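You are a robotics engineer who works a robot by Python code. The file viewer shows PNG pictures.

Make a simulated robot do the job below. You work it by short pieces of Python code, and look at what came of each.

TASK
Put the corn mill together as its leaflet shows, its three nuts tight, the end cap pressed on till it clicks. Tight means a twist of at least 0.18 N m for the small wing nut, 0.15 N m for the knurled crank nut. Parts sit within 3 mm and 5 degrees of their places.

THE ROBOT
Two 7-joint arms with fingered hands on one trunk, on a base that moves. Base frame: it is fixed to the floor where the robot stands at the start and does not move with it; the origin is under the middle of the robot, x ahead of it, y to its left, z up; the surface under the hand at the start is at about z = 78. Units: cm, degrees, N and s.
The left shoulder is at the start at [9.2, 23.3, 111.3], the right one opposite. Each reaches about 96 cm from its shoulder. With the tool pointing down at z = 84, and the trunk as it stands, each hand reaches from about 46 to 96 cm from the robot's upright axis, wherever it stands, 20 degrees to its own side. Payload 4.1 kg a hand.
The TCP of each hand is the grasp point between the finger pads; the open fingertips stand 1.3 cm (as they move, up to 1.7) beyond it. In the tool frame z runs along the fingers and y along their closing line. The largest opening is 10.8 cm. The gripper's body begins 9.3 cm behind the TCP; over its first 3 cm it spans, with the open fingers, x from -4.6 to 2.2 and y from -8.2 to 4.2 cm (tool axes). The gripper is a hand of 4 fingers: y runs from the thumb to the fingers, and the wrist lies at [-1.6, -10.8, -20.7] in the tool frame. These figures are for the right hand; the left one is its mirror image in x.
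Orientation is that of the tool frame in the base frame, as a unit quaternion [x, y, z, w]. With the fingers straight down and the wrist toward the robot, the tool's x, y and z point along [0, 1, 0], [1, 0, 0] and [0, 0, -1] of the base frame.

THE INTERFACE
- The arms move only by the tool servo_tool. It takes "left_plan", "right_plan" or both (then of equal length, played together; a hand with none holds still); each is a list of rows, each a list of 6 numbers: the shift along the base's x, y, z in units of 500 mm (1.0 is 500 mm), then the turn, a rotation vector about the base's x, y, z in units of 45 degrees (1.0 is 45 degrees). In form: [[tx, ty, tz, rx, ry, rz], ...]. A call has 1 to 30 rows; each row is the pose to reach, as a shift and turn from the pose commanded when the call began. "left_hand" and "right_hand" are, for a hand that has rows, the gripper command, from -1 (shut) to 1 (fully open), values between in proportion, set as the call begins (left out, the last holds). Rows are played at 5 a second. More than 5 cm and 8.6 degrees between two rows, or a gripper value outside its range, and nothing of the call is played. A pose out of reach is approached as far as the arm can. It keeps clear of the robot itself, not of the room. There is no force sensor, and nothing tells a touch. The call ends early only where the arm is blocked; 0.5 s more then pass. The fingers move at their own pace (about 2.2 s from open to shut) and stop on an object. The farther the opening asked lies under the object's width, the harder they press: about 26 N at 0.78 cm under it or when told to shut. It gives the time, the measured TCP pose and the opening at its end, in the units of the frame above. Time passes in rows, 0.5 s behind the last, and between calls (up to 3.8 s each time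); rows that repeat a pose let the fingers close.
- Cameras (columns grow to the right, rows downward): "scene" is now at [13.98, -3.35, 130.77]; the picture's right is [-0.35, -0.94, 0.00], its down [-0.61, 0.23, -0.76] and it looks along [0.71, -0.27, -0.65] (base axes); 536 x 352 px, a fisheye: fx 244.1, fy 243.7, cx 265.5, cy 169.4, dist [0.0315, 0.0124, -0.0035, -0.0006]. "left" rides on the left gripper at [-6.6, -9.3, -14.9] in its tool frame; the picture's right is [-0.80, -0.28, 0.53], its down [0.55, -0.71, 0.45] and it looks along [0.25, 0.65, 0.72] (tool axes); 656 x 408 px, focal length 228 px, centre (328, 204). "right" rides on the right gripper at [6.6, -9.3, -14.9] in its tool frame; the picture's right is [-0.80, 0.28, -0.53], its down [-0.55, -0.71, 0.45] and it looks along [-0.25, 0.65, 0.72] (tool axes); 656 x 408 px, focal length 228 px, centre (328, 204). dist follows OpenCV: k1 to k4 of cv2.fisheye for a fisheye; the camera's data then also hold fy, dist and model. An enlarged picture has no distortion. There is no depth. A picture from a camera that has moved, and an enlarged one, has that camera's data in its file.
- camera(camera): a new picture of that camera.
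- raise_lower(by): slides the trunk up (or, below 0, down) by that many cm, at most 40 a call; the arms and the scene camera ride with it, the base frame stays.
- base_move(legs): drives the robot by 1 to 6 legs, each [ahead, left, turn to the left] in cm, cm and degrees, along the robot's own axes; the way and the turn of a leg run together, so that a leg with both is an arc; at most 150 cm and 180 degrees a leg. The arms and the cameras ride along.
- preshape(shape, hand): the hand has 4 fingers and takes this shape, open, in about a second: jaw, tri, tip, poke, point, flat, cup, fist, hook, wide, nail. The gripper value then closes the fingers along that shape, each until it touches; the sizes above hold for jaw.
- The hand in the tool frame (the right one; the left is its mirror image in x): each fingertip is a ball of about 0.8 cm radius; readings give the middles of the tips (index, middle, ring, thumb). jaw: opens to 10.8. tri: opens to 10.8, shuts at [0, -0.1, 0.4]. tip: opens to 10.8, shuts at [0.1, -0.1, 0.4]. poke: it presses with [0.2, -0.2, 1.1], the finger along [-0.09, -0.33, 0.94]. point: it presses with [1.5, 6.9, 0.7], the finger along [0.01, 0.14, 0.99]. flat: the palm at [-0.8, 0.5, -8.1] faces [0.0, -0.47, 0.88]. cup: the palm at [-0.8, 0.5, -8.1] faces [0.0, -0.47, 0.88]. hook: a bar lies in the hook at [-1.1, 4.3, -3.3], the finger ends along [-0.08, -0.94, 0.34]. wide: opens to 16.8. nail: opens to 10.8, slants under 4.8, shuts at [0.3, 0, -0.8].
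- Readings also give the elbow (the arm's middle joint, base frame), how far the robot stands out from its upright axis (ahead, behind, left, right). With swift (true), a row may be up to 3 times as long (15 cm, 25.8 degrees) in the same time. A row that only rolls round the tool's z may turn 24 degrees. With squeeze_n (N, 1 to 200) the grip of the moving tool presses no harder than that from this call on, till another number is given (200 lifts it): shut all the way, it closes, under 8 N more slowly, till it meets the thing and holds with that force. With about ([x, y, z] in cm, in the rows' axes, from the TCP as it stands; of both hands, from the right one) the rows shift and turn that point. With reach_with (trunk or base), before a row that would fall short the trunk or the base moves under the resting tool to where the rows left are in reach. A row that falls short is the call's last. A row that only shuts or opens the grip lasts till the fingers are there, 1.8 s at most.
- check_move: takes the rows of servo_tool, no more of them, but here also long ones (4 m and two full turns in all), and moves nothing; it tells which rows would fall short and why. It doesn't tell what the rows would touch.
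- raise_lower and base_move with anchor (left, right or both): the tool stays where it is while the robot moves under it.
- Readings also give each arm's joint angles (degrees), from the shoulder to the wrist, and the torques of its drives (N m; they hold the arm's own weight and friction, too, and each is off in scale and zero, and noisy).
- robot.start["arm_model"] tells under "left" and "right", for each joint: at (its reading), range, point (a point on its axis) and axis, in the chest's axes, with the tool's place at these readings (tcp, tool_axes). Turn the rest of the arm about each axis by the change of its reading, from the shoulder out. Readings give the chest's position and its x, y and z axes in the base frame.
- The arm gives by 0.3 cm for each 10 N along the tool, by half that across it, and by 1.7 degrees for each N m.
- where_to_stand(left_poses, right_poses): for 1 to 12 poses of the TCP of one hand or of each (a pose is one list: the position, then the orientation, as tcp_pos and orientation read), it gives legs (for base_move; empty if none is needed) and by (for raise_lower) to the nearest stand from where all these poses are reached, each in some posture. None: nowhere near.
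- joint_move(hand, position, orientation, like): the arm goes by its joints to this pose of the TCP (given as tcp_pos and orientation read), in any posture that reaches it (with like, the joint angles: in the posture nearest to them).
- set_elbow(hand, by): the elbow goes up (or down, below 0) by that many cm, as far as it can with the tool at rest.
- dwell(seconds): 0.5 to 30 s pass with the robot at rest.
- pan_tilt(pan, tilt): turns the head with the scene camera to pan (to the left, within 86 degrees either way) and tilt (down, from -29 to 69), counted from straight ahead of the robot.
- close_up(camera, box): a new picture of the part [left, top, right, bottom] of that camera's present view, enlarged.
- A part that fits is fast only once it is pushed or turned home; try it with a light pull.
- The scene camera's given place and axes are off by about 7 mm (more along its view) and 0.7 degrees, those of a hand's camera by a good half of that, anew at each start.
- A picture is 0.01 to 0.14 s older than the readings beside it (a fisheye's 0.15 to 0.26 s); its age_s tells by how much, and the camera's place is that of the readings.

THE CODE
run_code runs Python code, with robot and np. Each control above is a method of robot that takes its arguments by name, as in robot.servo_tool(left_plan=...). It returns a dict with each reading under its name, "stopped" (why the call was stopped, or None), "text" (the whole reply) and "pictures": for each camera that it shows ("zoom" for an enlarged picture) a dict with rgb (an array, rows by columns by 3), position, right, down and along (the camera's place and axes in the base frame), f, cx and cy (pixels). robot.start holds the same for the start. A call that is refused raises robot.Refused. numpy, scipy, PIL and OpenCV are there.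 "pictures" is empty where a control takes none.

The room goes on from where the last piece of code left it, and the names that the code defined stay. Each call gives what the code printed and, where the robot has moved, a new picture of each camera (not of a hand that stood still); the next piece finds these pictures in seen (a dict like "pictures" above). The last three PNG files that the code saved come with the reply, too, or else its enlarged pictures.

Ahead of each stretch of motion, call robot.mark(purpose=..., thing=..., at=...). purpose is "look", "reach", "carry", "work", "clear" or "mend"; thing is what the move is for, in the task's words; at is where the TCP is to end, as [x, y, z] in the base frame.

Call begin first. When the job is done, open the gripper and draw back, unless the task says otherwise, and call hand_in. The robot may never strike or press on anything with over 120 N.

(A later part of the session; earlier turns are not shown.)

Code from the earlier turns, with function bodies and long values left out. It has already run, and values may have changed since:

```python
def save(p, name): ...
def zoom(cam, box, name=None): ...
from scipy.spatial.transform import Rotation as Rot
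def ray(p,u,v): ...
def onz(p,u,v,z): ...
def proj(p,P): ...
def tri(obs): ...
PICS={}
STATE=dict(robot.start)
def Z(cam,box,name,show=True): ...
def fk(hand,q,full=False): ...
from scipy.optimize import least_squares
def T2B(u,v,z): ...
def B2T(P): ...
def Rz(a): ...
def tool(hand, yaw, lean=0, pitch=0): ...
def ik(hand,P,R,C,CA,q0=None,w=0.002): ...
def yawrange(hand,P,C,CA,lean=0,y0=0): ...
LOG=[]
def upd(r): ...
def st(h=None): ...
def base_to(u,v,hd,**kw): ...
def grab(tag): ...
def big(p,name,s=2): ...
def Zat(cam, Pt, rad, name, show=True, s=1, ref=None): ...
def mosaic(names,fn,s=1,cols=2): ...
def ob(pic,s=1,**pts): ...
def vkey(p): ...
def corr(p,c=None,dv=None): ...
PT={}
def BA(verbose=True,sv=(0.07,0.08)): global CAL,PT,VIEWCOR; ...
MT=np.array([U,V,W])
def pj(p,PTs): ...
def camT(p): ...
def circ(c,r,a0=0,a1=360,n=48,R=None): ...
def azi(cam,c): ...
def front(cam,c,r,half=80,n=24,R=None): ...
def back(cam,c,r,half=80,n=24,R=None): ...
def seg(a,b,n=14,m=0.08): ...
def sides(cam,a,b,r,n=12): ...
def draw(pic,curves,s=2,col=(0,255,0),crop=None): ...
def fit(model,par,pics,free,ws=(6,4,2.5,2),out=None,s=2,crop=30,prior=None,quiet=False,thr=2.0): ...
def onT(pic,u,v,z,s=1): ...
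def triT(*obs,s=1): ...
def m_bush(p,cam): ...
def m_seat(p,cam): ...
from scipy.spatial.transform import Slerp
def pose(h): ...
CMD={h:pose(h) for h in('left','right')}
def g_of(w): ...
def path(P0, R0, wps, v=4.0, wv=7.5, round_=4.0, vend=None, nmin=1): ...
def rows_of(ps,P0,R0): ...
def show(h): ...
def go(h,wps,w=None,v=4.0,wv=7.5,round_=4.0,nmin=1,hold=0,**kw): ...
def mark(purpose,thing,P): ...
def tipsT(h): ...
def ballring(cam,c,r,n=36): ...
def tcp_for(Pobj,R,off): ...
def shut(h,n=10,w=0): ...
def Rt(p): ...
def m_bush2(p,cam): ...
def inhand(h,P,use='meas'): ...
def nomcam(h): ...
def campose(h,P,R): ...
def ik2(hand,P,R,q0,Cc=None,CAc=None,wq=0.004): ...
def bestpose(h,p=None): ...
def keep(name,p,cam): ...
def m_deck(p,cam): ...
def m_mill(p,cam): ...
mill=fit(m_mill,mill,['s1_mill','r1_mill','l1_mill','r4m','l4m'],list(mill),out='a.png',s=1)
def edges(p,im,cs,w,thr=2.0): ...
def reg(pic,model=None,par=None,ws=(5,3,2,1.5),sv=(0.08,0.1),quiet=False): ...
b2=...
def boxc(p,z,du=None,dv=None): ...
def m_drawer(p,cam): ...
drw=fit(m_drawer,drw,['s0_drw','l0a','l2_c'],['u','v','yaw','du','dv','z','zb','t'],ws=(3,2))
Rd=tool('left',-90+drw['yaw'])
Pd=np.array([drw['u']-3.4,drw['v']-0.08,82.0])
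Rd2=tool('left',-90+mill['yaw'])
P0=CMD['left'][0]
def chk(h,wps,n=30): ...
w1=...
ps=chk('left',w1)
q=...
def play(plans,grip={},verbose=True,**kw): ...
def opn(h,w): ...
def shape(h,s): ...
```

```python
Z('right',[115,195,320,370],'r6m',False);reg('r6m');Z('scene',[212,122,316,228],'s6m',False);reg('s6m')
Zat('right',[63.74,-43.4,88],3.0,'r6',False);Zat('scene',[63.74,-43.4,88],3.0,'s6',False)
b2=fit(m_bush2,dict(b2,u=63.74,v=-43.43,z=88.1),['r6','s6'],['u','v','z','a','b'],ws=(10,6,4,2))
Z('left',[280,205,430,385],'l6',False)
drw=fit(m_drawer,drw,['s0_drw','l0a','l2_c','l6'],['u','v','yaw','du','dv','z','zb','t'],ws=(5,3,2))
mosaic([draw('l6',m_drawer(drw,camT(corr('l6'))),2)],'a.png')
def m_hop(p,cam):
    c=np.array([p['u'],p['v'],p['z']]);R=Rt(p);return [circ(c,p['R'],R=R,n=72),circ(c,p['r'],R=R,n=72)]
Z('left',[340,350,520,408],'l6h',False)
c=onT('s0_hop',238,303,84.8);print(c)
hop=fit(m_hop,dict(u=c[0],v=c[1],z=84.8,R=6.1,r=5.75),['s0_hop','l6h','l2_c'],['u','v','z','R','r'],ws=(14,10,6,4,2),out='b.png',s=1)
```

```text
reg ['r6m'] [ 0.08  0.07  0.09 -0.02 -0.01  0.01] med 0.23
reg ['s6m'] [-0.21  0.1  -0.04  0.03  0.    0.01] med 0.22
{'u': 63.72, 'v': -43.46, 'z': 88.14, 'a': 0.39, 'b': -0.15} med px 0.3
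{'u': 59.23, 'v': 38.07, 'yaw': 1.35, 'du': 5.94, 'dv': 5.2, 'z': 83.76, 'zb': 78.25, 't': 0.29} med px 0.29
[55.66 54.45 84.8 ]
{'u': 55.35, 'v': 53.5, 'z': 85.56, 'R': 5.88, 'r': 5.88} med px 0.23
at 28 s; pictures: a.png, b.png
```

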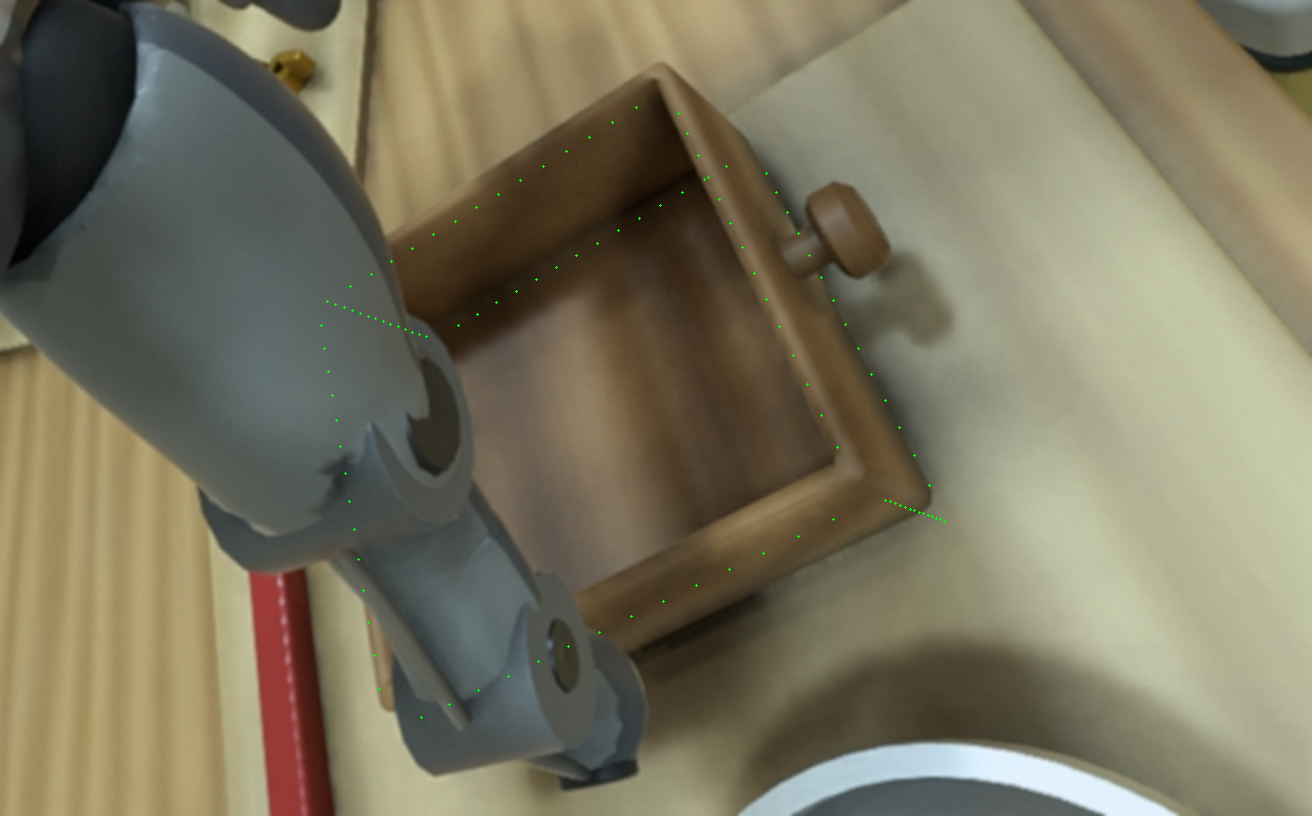

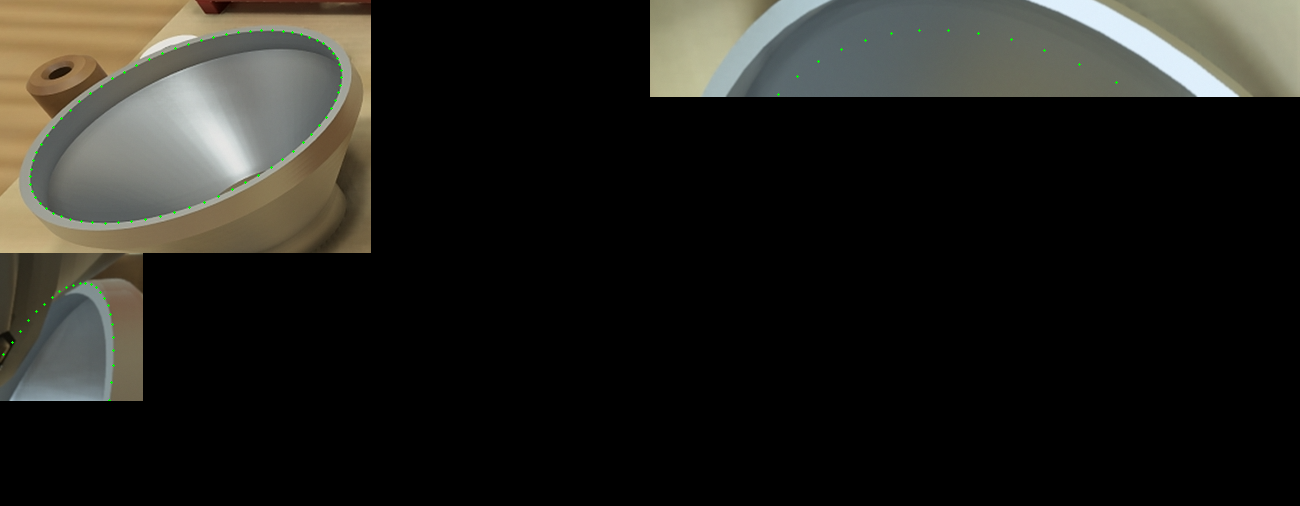

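```python
ob('s0_drw',1,drFL=(70,400),drFR=(336,400),drBR=(433,199),drBL=(207,199))
ob('l0a',1,drFL=(350,325),drFR=(494,311),drBR=(473,138),drBL=(351,171))
ob('l6',2,drFL=(850,466),drFR=(660,71))
ob('l2_c',2,drBR=(1008,335),drBL=(622,368))
BA(False);print({k:PT[k] for k in PT if k.startswith('dr') or k in('seat','bush')})
c=np.mean([PT[k] for k in('drFL','drFR','drBR','drBL')],0)
drw=fit(m_drawer,dict(drw,u=c[0],v=c[1],z=c[2]+.05,zb=c[2]-5.45),['s0_drw','l0a','l2_c','l6'],['u','v','yaw','du','dv','z','zb','t'],ws=(7,5,3,2),out='a.png',s=1)
c=onT('s0_hop',238,303,85.8);print(c)
hop=fit(m_hop,dict(u=c[0]-.3,v=c[1]-.6,z=86,R=6.15,r=5.8),['s0_hop','l6h','l2_c'],['u','v','z'],ws=(24,14,10,6,4,2),out='b.png',s=1)
```

```text
rms px 0.68 worst [('l0a', 'drFL', array([-0.7,  4. ])), ('l0a', 'drFR', array([-0.7, -2.9])), ('s0_mill', 'dBL', array([ 2.4, -1.2])), ('s0_mill', 'lfN', array([-1. ,  2.2]))]
scene [-0.04  0.07  1.09 -0.3  -0.4  -0.68] +- [0.11 0.17 0.13 0.12 0.1  0.09]
left [ 0.53 -0.45 -0.25  0.16  0.24  0.21] +- [0.1  0.11 0.13 0.11 0.11 0.08]
right [ 0.1  -0.29  0.47  0.01  0.31  0.15] +- [0.12 0.12 0.14 0.12 0.11 0.08]
{'bush': array([70.61, 25.27, 80.38]), 'seat': array([ 63.69, -43.49,  87.29]), 'drBL': array([64.88, 42.89, 83.7 ]), 'drBR': array([65.15, 32.95, 83.7 ]), 'drFL': array([53.18, 42.49, 83.99]), 'drFR': array([53.47, 32.45, 83.89])}
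{'u': 59.3, 'v': 37.86, 'yaw': 1.49, 'du': 5.96, 'dv': 5.17, 'z': 83.78, 'zb': 78.26, 't': 0.27} med px 0.35
[54.83 53.05 85.8 ]
{'u': 54.97, 'v': 52.67, 'z': 86.06} med px 0.33
at 28 s; pictures: a.png, b.png
```

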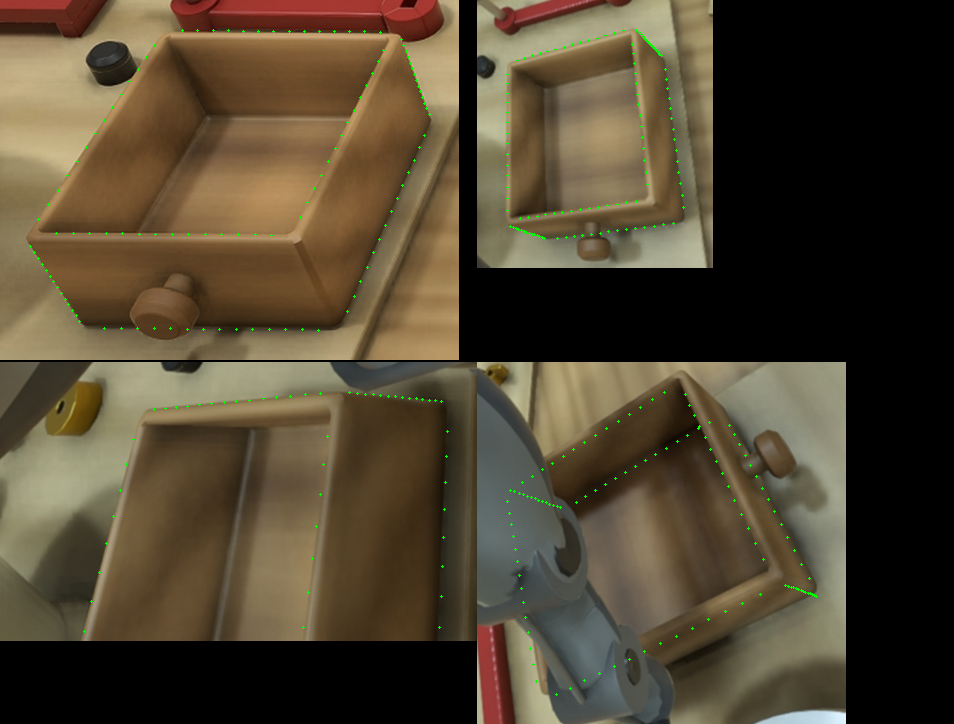

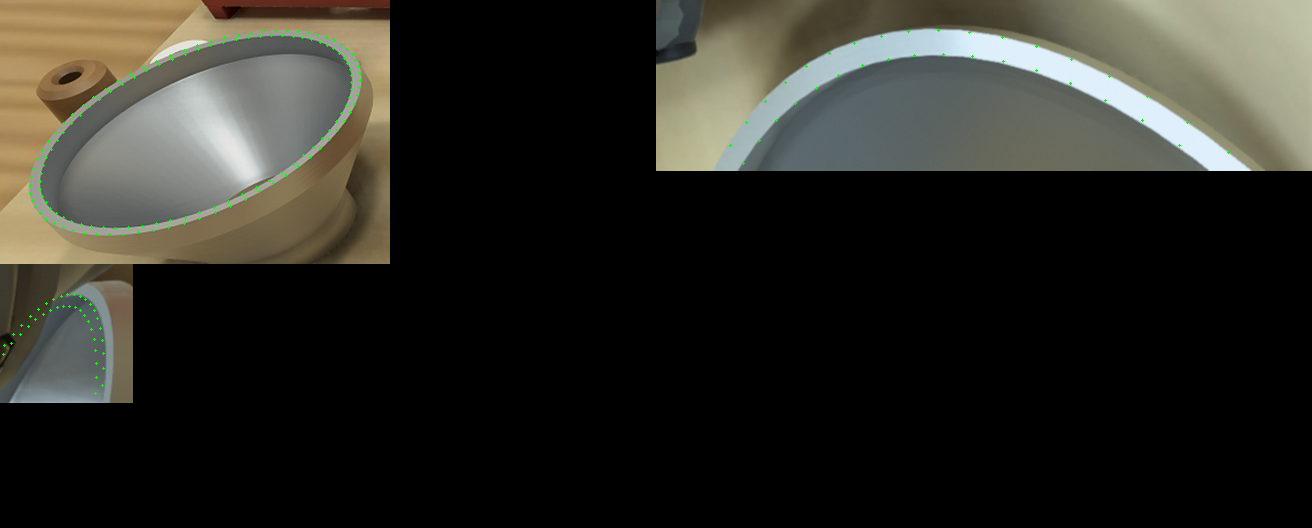

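```python
Rd=tool('left',-90+1.5);Pd=np.array([55.9,37.6,82.0])
mark('reach','drawer',Pd)
go('left',[(Pd+[0,0,5.5],Rd)],w=11.6,v=1.2);print(tipsT('left'))
Z('left',[280,205,480,408],'l7',False);big(PICS['l7'],'a.png')
```

```text
left t 29.4 T [55.85 37.62 87.64] err [-0.05  0.02  0.14] [-0.16  0.2   0.19] w 11.66 tips [[-0.84, 6.4, 0.3], [0.99, 6.65, 0.19], [2.65, 6.67, -0.24], [0.86, -6.31, 0.0]] q [48.7, 120.8, -72.8, 109.5, 152.0, -60.7, -94.6]
[[55.2  31.19 87.36]
 [57.03 31.   87.46]
 [58.7  31.03 87.89]
 [56.52 43.95 87.62]]
at 29 s; pictures: scene, left, a.png
```

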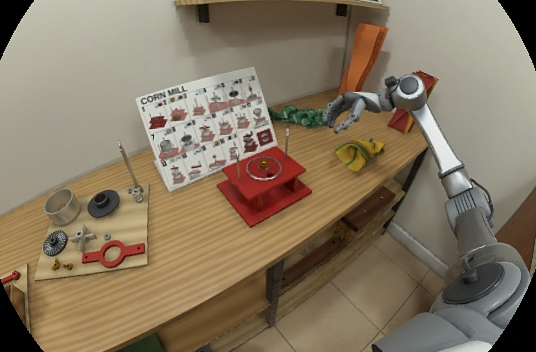

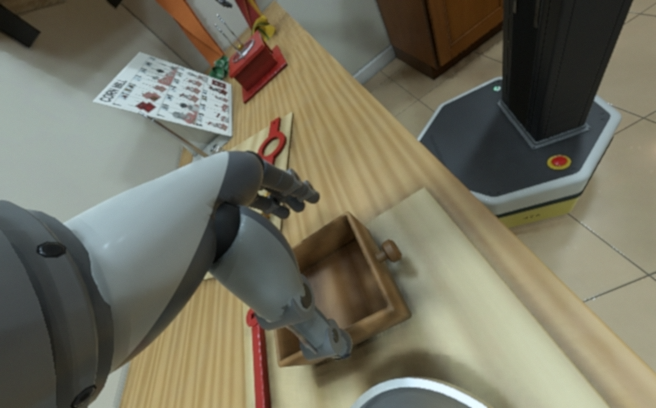

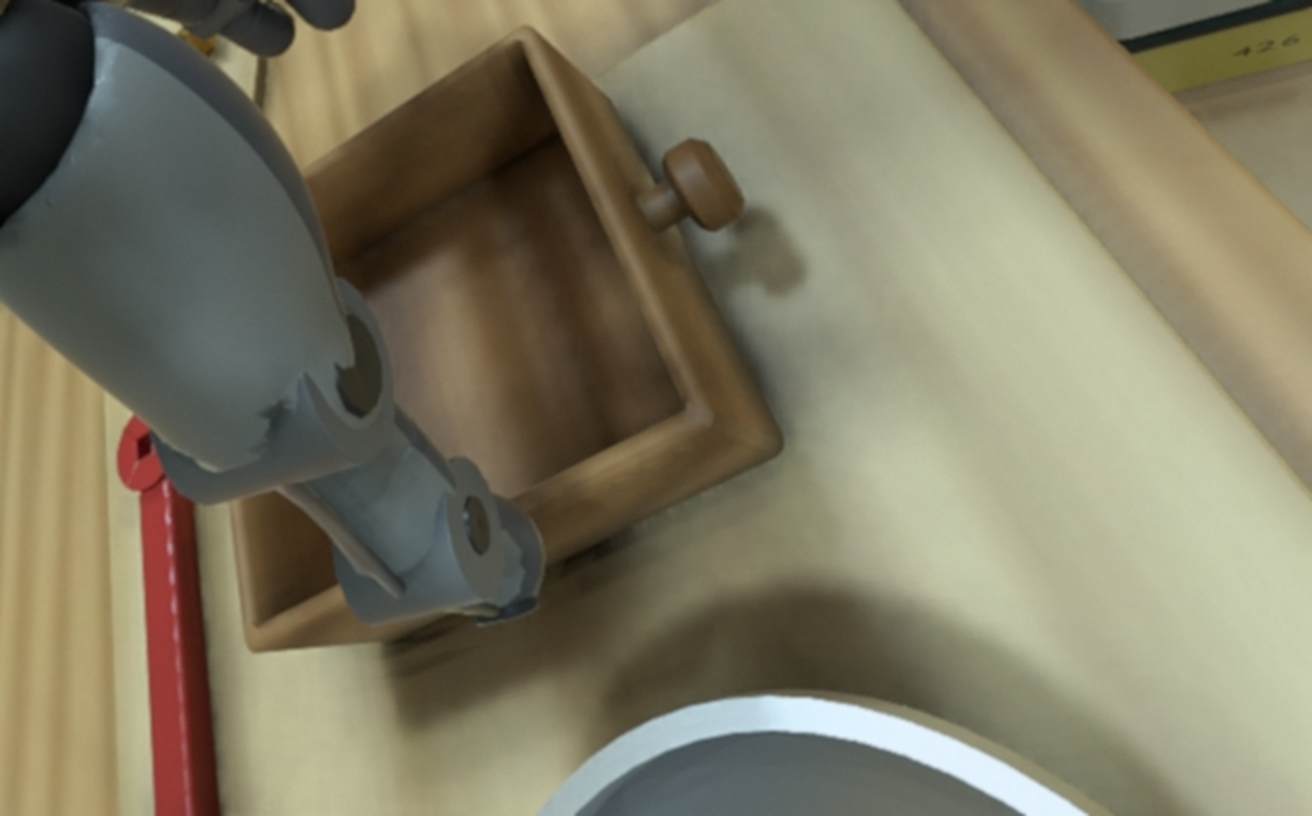

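```python
for n,uv in dict(FR=(524,26),FLin=(688,402),FL=(713,418),BL=(250,652),FLbot=(783,447)).items(): print(n,onT('l7',*uv,78.45 if 'bot' in n else 83.8,2))
print('hopper rim',onT('l7',790,692,86.06,2))
```

```text
FR [53.47 32.28 83.8 ]
FLin [53.43 42.19 83.8 ]
FL [53.1  42.63 83.8 ]
BL [64.87 42.97 83.8 ]
FLbot [53.19 42.62 78.45]
hopper rim [53.14 46.76 86.06]
at 29 s; pictures: none, as the robot has not moved
```

```python
Pd=np.array([55.9,37.56,81.8])
go('left',[(Pd,Rd)],v=2.0)
shut('left',16)
mark('carry','drawer',[52,-43.6,83])
go('left',[(Pd+[0,-0.3,8],Rd)],v=3)
Z('left',[280,150,480,390],'l8',False);big(PICS['l8'],'a.png')
```

```text
left t 30.8 T [55.91 37.59 81.94] err [0.01 0.03 0.14] [-0.16  0.2   0.19] w 11.68 tips [[-0.86, 6.58, 0.07], [0.99, 6.65, 0.19], [2.68, 6.62, -0.04], [0.77, -6.56, -0.08]] q [45.9, 116.1, -76.6, 108.4, 151.5, -54.6, -98.9]
left t 31.5 T [55.93 37.56 81.96] err [0.03 0.   0.16] [-0.16  0.2  -0.04] w 11.27 tips [[-0.86, 6.58, 0.07], [0.99, 5.78, 0.4], [2.86, 5.7, -0.02], [0.77, -6.56, -0.08]] q [45.9, 116.2, -76.6, 108.5, 151.4, -54.6, -98.8]
left t 33.0 T [55.92 37.19 90.  ] err [ 0.02 -0.07  0.2 ] [-0.29  0.29 -0.04] w 10.38 tips [[-0.88, 6.46, 0.08], [0.97, 6.08, 0.35], [2.73, 5.99, 0.05], [0.69, -5.92, 0.18]] q [49.3, 122.3, -70.4, 109.8, 152.3, -63.0, -92.5]
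at 33 s; pictures: scene, left, a.png
```

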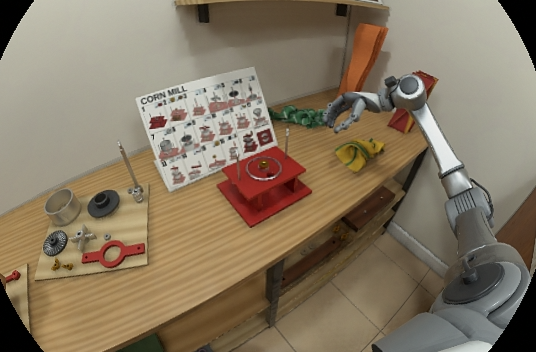

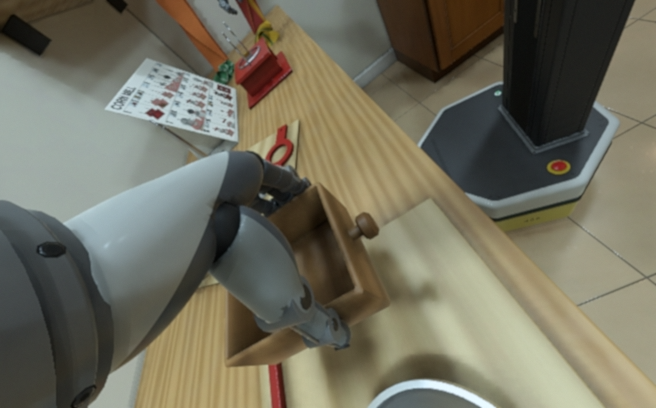

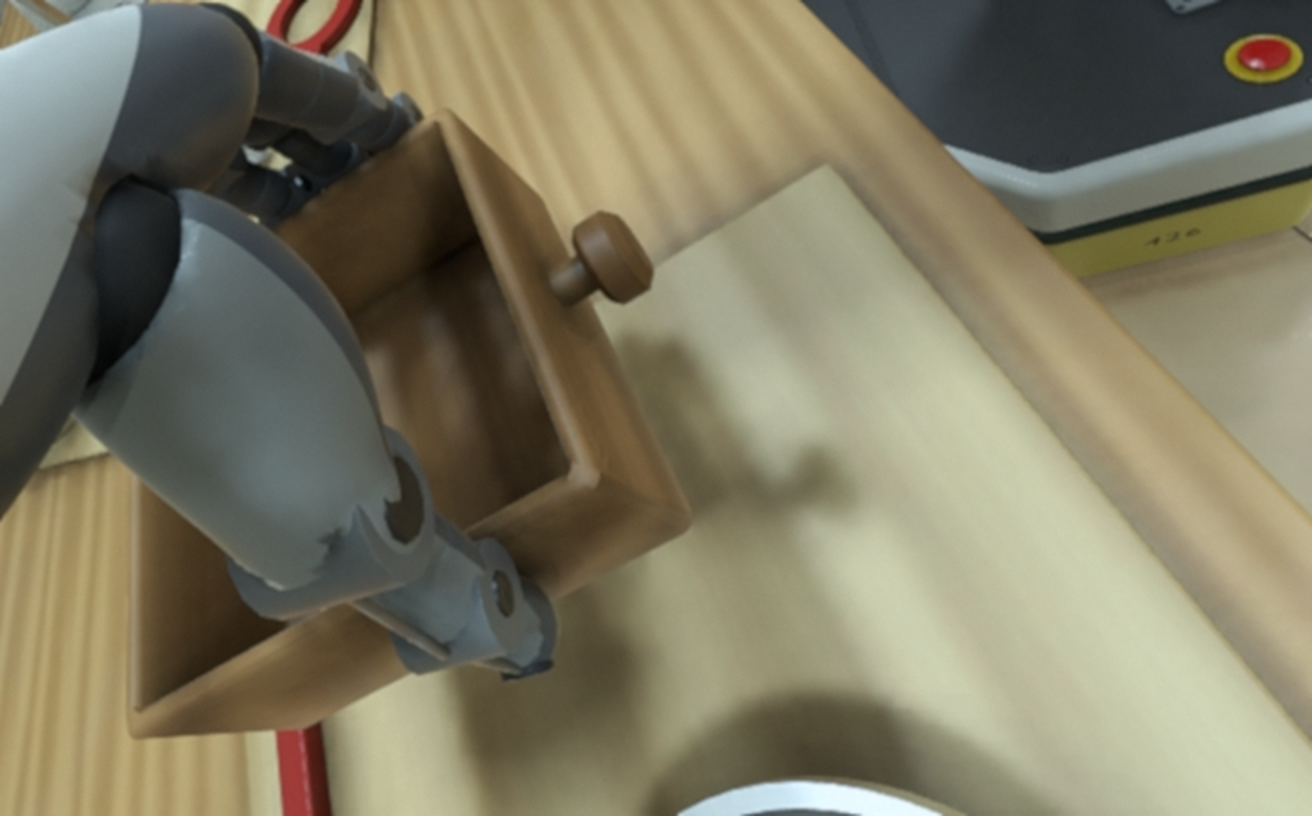

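```python
def shut(h,n=10,w=0,rows=6): return play({h:[CMD[h]]*rows},{h:w},squeeze_n=n)
def dpts(p,loc): return np.array([p['u'],p['v'],p['z']])+np.array(loc,float)@Rt(p).T
DU,DV,DH=5.92,5.17,5.35
def pnp(par,free,obs,fn=dpts):
    par=dict(par)
    def f(x):
        pp=dict(par);pp.update(zip(free,x));return np.concatenate([pj(corr(n),fn(pp,[loc]))[0]-np.array(uv)/s for n,loc,uv,s in obs])
    so=least_squares(f,[par[k] for k in free]);par.update(zip(free,map(float,so.x)));print({k:round(par[k],2) for k in free},'res',so.fun.round(1));return par
F6=['u','v','z','a','b','yaw']
d0=pnp(dict(u=59.2,v=37.7,z=83.8,a=0,b=0,yaw=1.5),F6,[('l7',[-DU,-DV,0],(524,26),2),('l7',[-DU,DV,0],(713,418),2),('l7',[DU,DV,0],(250,652),2),('l7',[-DU,DV,-DH],(783,447),2)])
d1=pnp(dict(u=59.2,v=37.3,z=92,a=0,b=0,yaw=1.5),F6,[('l8',[-DU,-DV,0],(446,108),2),('l8',[-DU,DV,0],(597,480),2),('l8',[DU,DV,0],(131,737),2),('l8',[-DU,DV,-DH],(692,523),2)])
```

```text
{'u': 59.24, 'v': 37.61, 'z': 83.69, 'a': -0.42, 'b': -0.29, 'yaw': 1.73} res [ 0.7  0.5 -0.4  0.3 -0.4  0.3  0.3 -1. ]
{'u': 59.2, 'v': 36.79, 'z': 91.58, 'a': -0.28, 'b': -0.63, 'yaw': 1.68} res [-0.6  0.5  0.2  0.2 -0.3 -0.5  0.6 -0.2]
at 33 s; pictures: none, as the robot has not moved
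```

```python
mill=fit(m_mill,mill,['s1_mill','r1_mill','l1_mill','r4m','l4m'],list(mill))
def M(du,dv,z): return np.array([mill['u'],mill['v'],0])+Rz(mill['yaw'])@[du,dv,z]
def objpose(p): return np.array([p['u'],p['v'],p['z']]),MT.T@Rt(p)
def hold(h,p):
    P,R=objpose(p);P0,R0=CMD[h];return R0.T@((P-P0)@MT),R0.T@R
def tcp_at(H,P,yaw=0,R=None):
    Rw=(MT.T@Rz(yaw)) if R is None else R;Rtool=Rw@H[1].T;return np.array(P,float)-MT@(Rtool@H[0]),Rtool
Hd=hold('left',d1)
Pa,Ra=tcp_at(Hd,M(-7-1.3-DU,0,84.75),mill['yaw']);print(Pa)
w=[([64,12,92],tool('left',-80)),([60,-12,92],tool('left',-80)),([Pa[0]+1,Pa[1]+8,91],Ra),(Pa+[0,0,5],Ra),(Pa,Ra)]
chk('left',w)
mark('carry','drawer',Pa)
go('left',w,v=3.8)
Z('right',[30,230,310,408],'r9',False);Z('left',[200,100,480,390],'l9',False);Z('scene',[212,150,330,260],'s9',False)
big(PICS['r9'],'a.png');big(PICS['l9'],'b.png');big(PICS['s9'],'c.png')
```

```text
{'u': 63.7, 'v': -43.54, 'z': 87.2, 'z2': 86.84, 'zd': 86.21, 'R': 1.52, 'r': 0.98, 'r2': 4.48, 'yaw': 0.95, 'a_': 9.5, 'b_': 6.99, 'sd': 7.82, 'sr': 0.27} med px 0.28
[ 46.16 -43.25  83.  ]
11 rows: every row is in reach
left t 39.4 T [ 46.2  -43.39  83.18] err [ 0.03 -0.13  0.18] [ 0.25  0.18 -0.01] w 10.54 tips [[-0.93, 6.48, 0.25], [0.84, 5.9, 0.46], [2.71, 6.11, 0.04], [0.69, -5.92, 0.18]] q [77.5, 13.7, -77.1, 108.6, 54.1, -60.6, 40.3]
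at 39 s; pictures: scene, left, a.png, b.png, c.png
```

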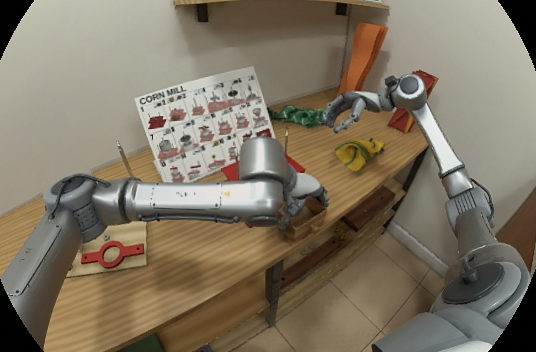

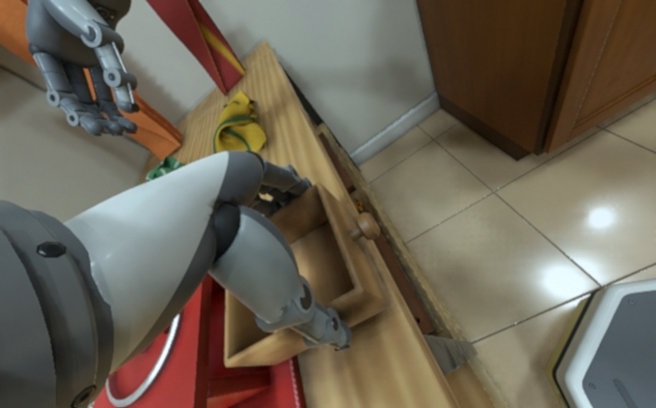

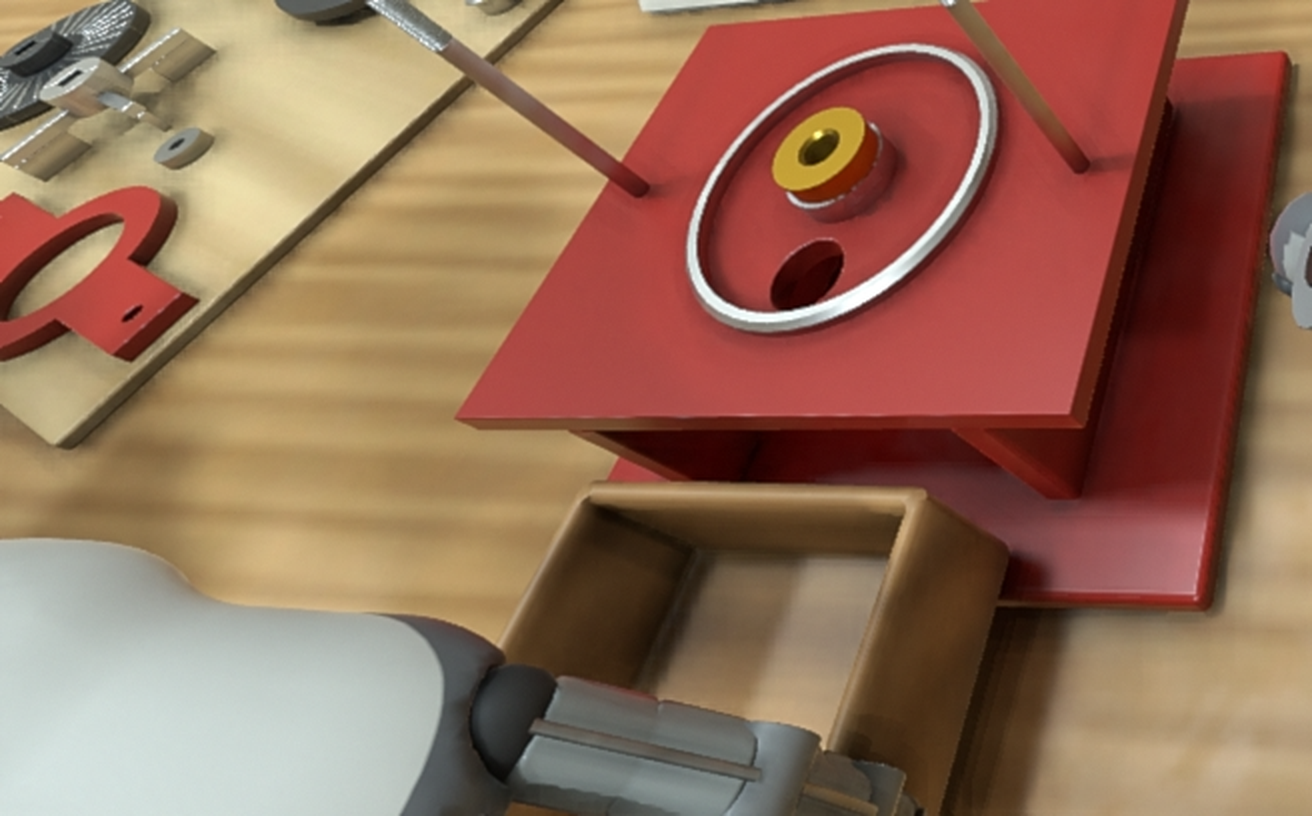

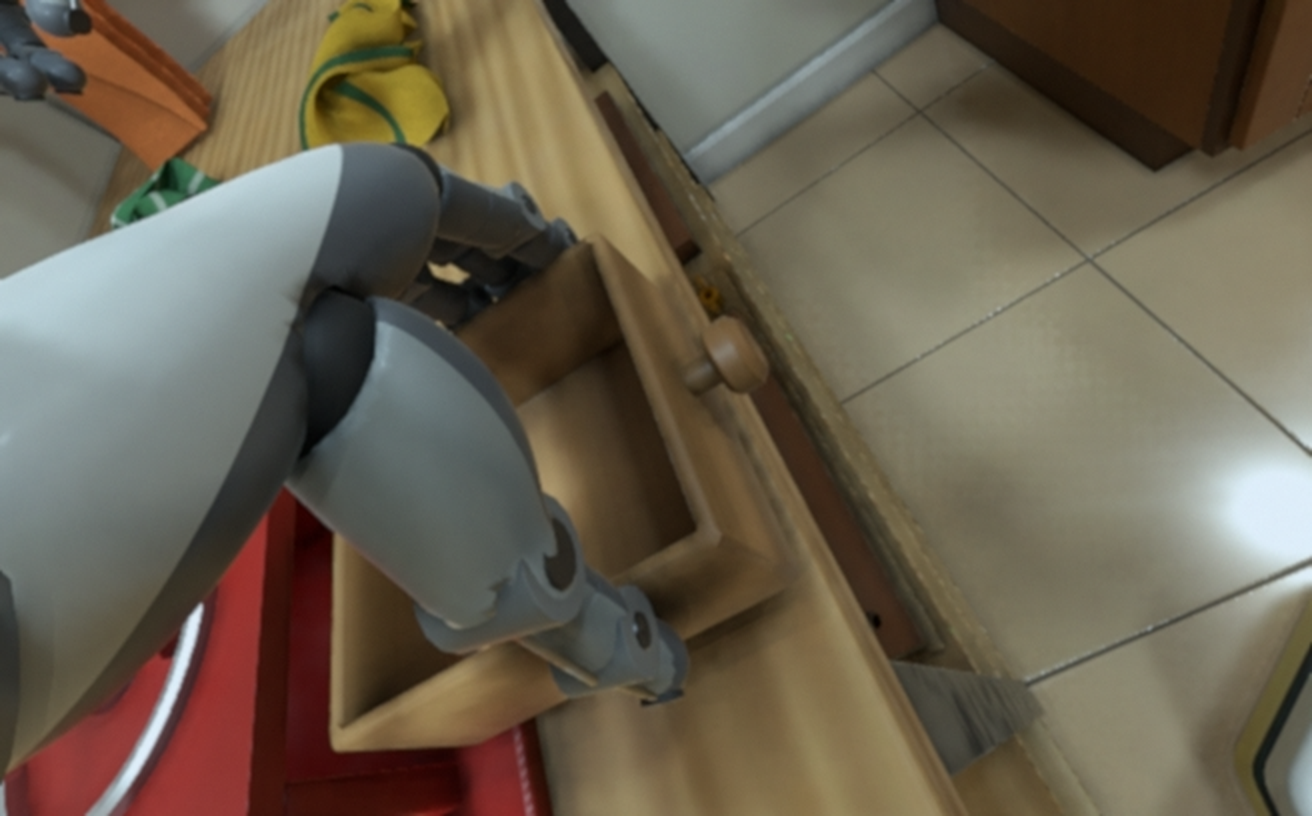

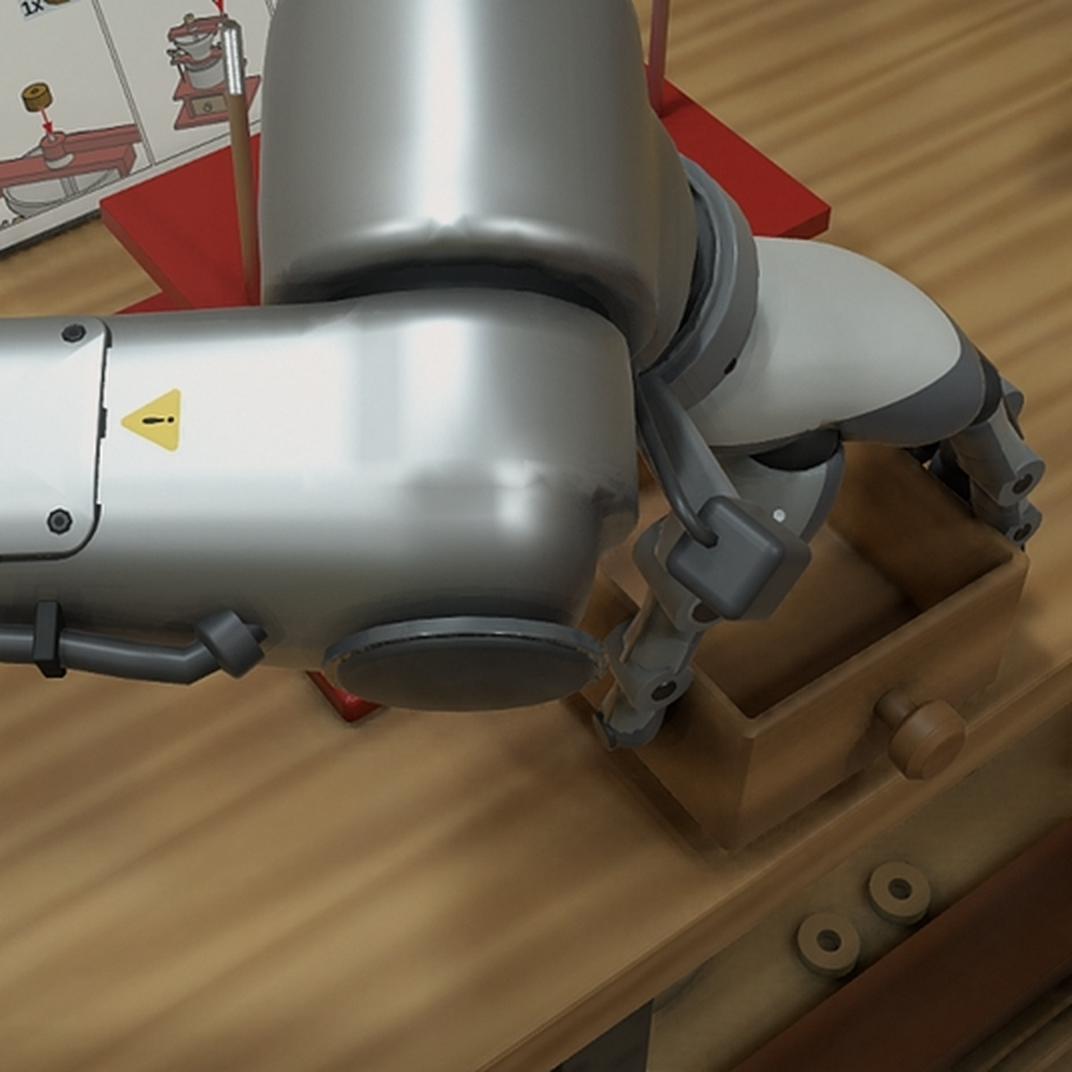

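```python
reg('r9')
d2=pnp(dict(u=49.5,v=-43.8,z=84.7,a=0,b=0,yaw=1),F6,[('l9',[-DU,-DV,0],(598,234),2),('l9',[-DU,DV,0],(718,540),2),('l9',[DU,DV,0],(331,750),2),('r9',[DU,DV,0],(586,481),2),('r9',[DU,-DV,0],(926,490),2),('r9',[DU,-DV,-DH],(1010,548),2),('s9',[-DU,DV,0],(748,735),2),('s9',[-DU,-DV,0],(1030,553),2),('s9',[-DU,DV,-DH],(730,848),2)])
def toM(P): return Rz(mill['yaw']).T@(np.array(P)-[mill['u'],mill['v'],0])
for loc in([DU,DV,0],[DU,-DV,0],[DU,DV,-DH],[DU,-DV,-DH],[-DU,DV,-DH]): print(loc,toM(dpts(d2,[loc])[0]))
print('right wall foot',toM(triT(('r9',1046,498),('s1_mill',822,714),s=2)[0]),toM(triT(('r9',1080,497),('s1_mill',848,698),s=2)[0]),'left foot',toM(triT(('r4m',509,666),('s1_mill',503,893),('r1_mill',440,597),s=2)[0]))
X,e=triT(('s9',925,741),('l9',752,352),s=2);print('knob face',Rt(d2).T@(X-[d2['u'],d2['v'],d2['z']]),e)
```

```text
reg ['r9'] [ 0.08 -0.01  0.01  0.12  0.01  0.03] med 0.23
{'u': 49.47, 'v': -43.8, 'z': 84.87, 'a': 0.94, 'b': 0.22, 'yaw': 0.85} res [-3.7 -2.1 -2.2 -0.8 -1.8  0.1  0.3  1.8 -0.5 -0.1  1.6 -0.3 -0.4  0.9 -0.7  2.7 -0.9  3.7]
[5.92, 5.17, 0] [-8.3   5.13 84.94]
[5.92, -5.17, 0] [-8.32 -5.21 84.76]
[5.92, 5.17, -5.35] [-8.32  5.22 79.59]
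[5.92, -5.17, -5.35] [-8.34 -5.12 79.42]
[-5.92, 5.17, -5.35] [-20.16   5.24  79.63]
right wall foot [-7.03 -5.66 79.19] [-6.97 -6.73 79.15] left foot [-6.95  5.63 79.02]
knob face [-8.5   1.45 -0.32] [0.11, 0.11]
at 39 s; pictures: none, as the robot has not moved
```

```python
P0=CMD['left'][0].copy();din=Rz(mill['yaw'])@[1,0,0]
mark('carry','drawer',P0+6.4*din-[0,0,.4])
go('left',[(P0+6.0*din,None),(P0+6.4*din-[0,0,.42],None)],v=1.5,round_=.5)
mark('clear','drawer',P0+6.4*din)
play({'left':[CMD['left']]*3},{'left':12.8})
Z('right',[30,230,310,408],'r10',False);Z('scene',[212,150,330,260],'s10',False);big(PICS['r10'],'a.png');big(PICS['s10'],'b.png')
# knob from the earlier head picture, taken on the drawer's middle plane
o,d=ray(corr('s9'),925/2,741/2);o=Rt(d2).T@(B2T(o)-[d2['u'],d2['v'],d2['z']]);d=Rt(d2).T@B2T(d);print('knob face',o-d*o[1]/d[1])
o,d=ray(corr('s0_drw'),201,487);o=Rt(d0).T@(B2T(o)-[d0['u'],d0['v'],d0['z']]);d=Rt(d0).T@B2T(d);print('knob face',o-d*o[1]/d[1])
```

```text
left t 41.3 T [ 52.08 -43.34  83.37] err [-0.48 -0.19  0.79] [-0.74 -0.13  0.33] w 10.53 tips [[-1.04, 6.57, 0.16], [0.9, 6.05, 0.31], [2.78, 6.02, 0.12], [0.69, -5.72, 0.21]] q [77.9, 16.6, -76.0, 102.3, 59.6, -55.6, 31.6]
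left t 43.3 T [ 52.64 -43.11  82.66] err [0.08 0.04 0.08] [ 0.18 -0.06 -0.01] w 12.87 tips [[-0.98, 7.23, -0.16], [1.09, 7.23, -0.12], [2.81, 7.14, -0.61], [0.88, -7.03, -0.36]] q [78.0, 16.6, -76.3, 101.7, 60.6, -55.8, 30.5]
knob face [-7.59  0.   -2.39]
knob face [-8.23  0.   -2.03]
at 43 s; pictures: scene, left, a.png, b.png
```

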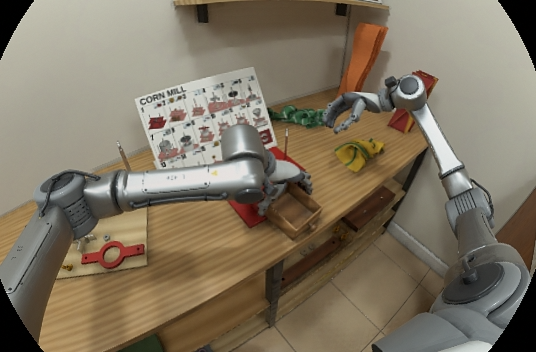

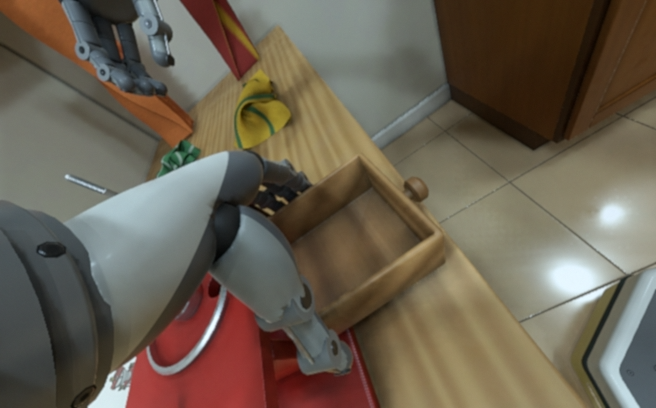

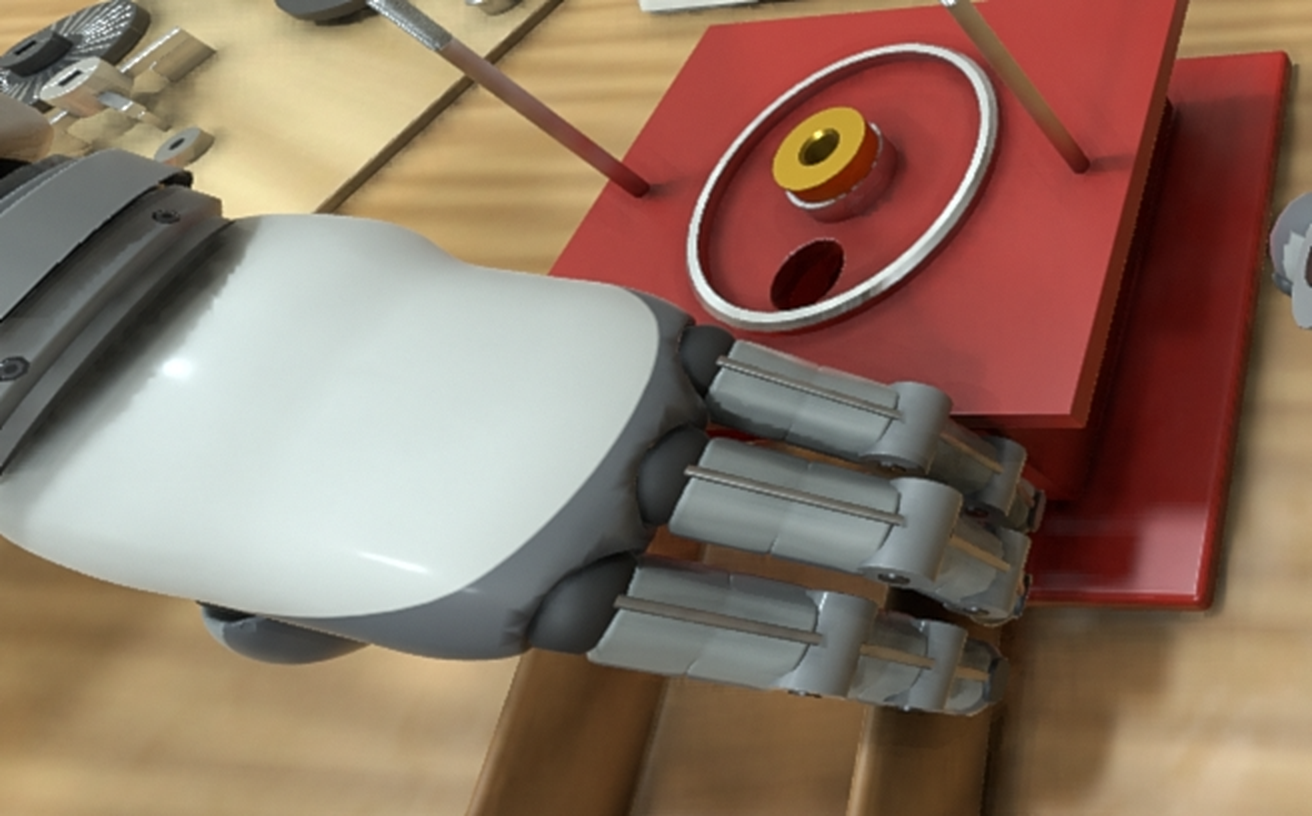

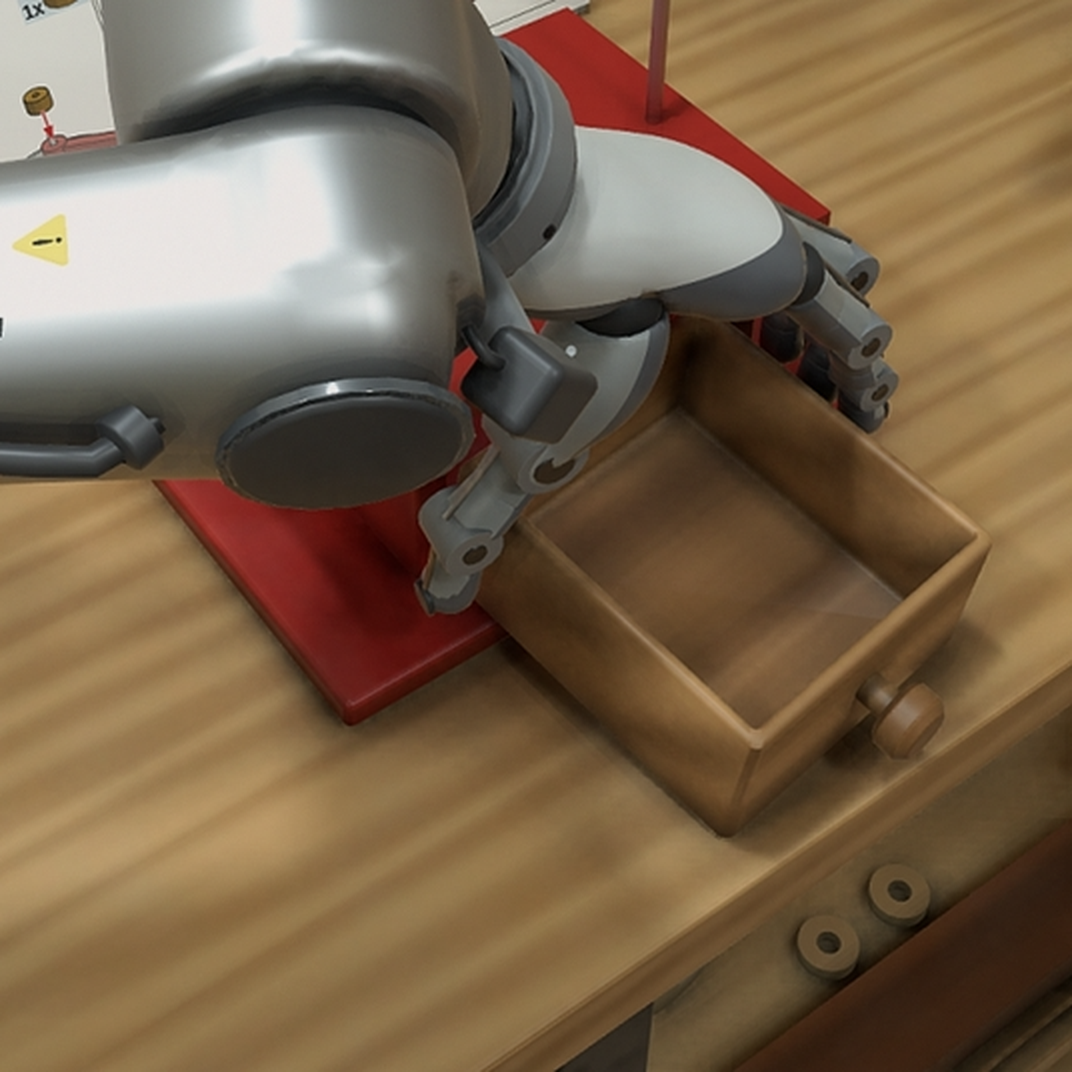

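```python
Z('left',[240,130,480,390],'l10',False);big(PICS['l10'],'a.png')
Z('left',[235,290,385,408],'l10b',False);big(PICS['l10b'],'b.png')
Z('scene',[250,165,330,245],'s10b',False);big(PICS['s10b'],'c.png')
```

```text
at 43 s; pictures: a.png, b.png, c.png
```

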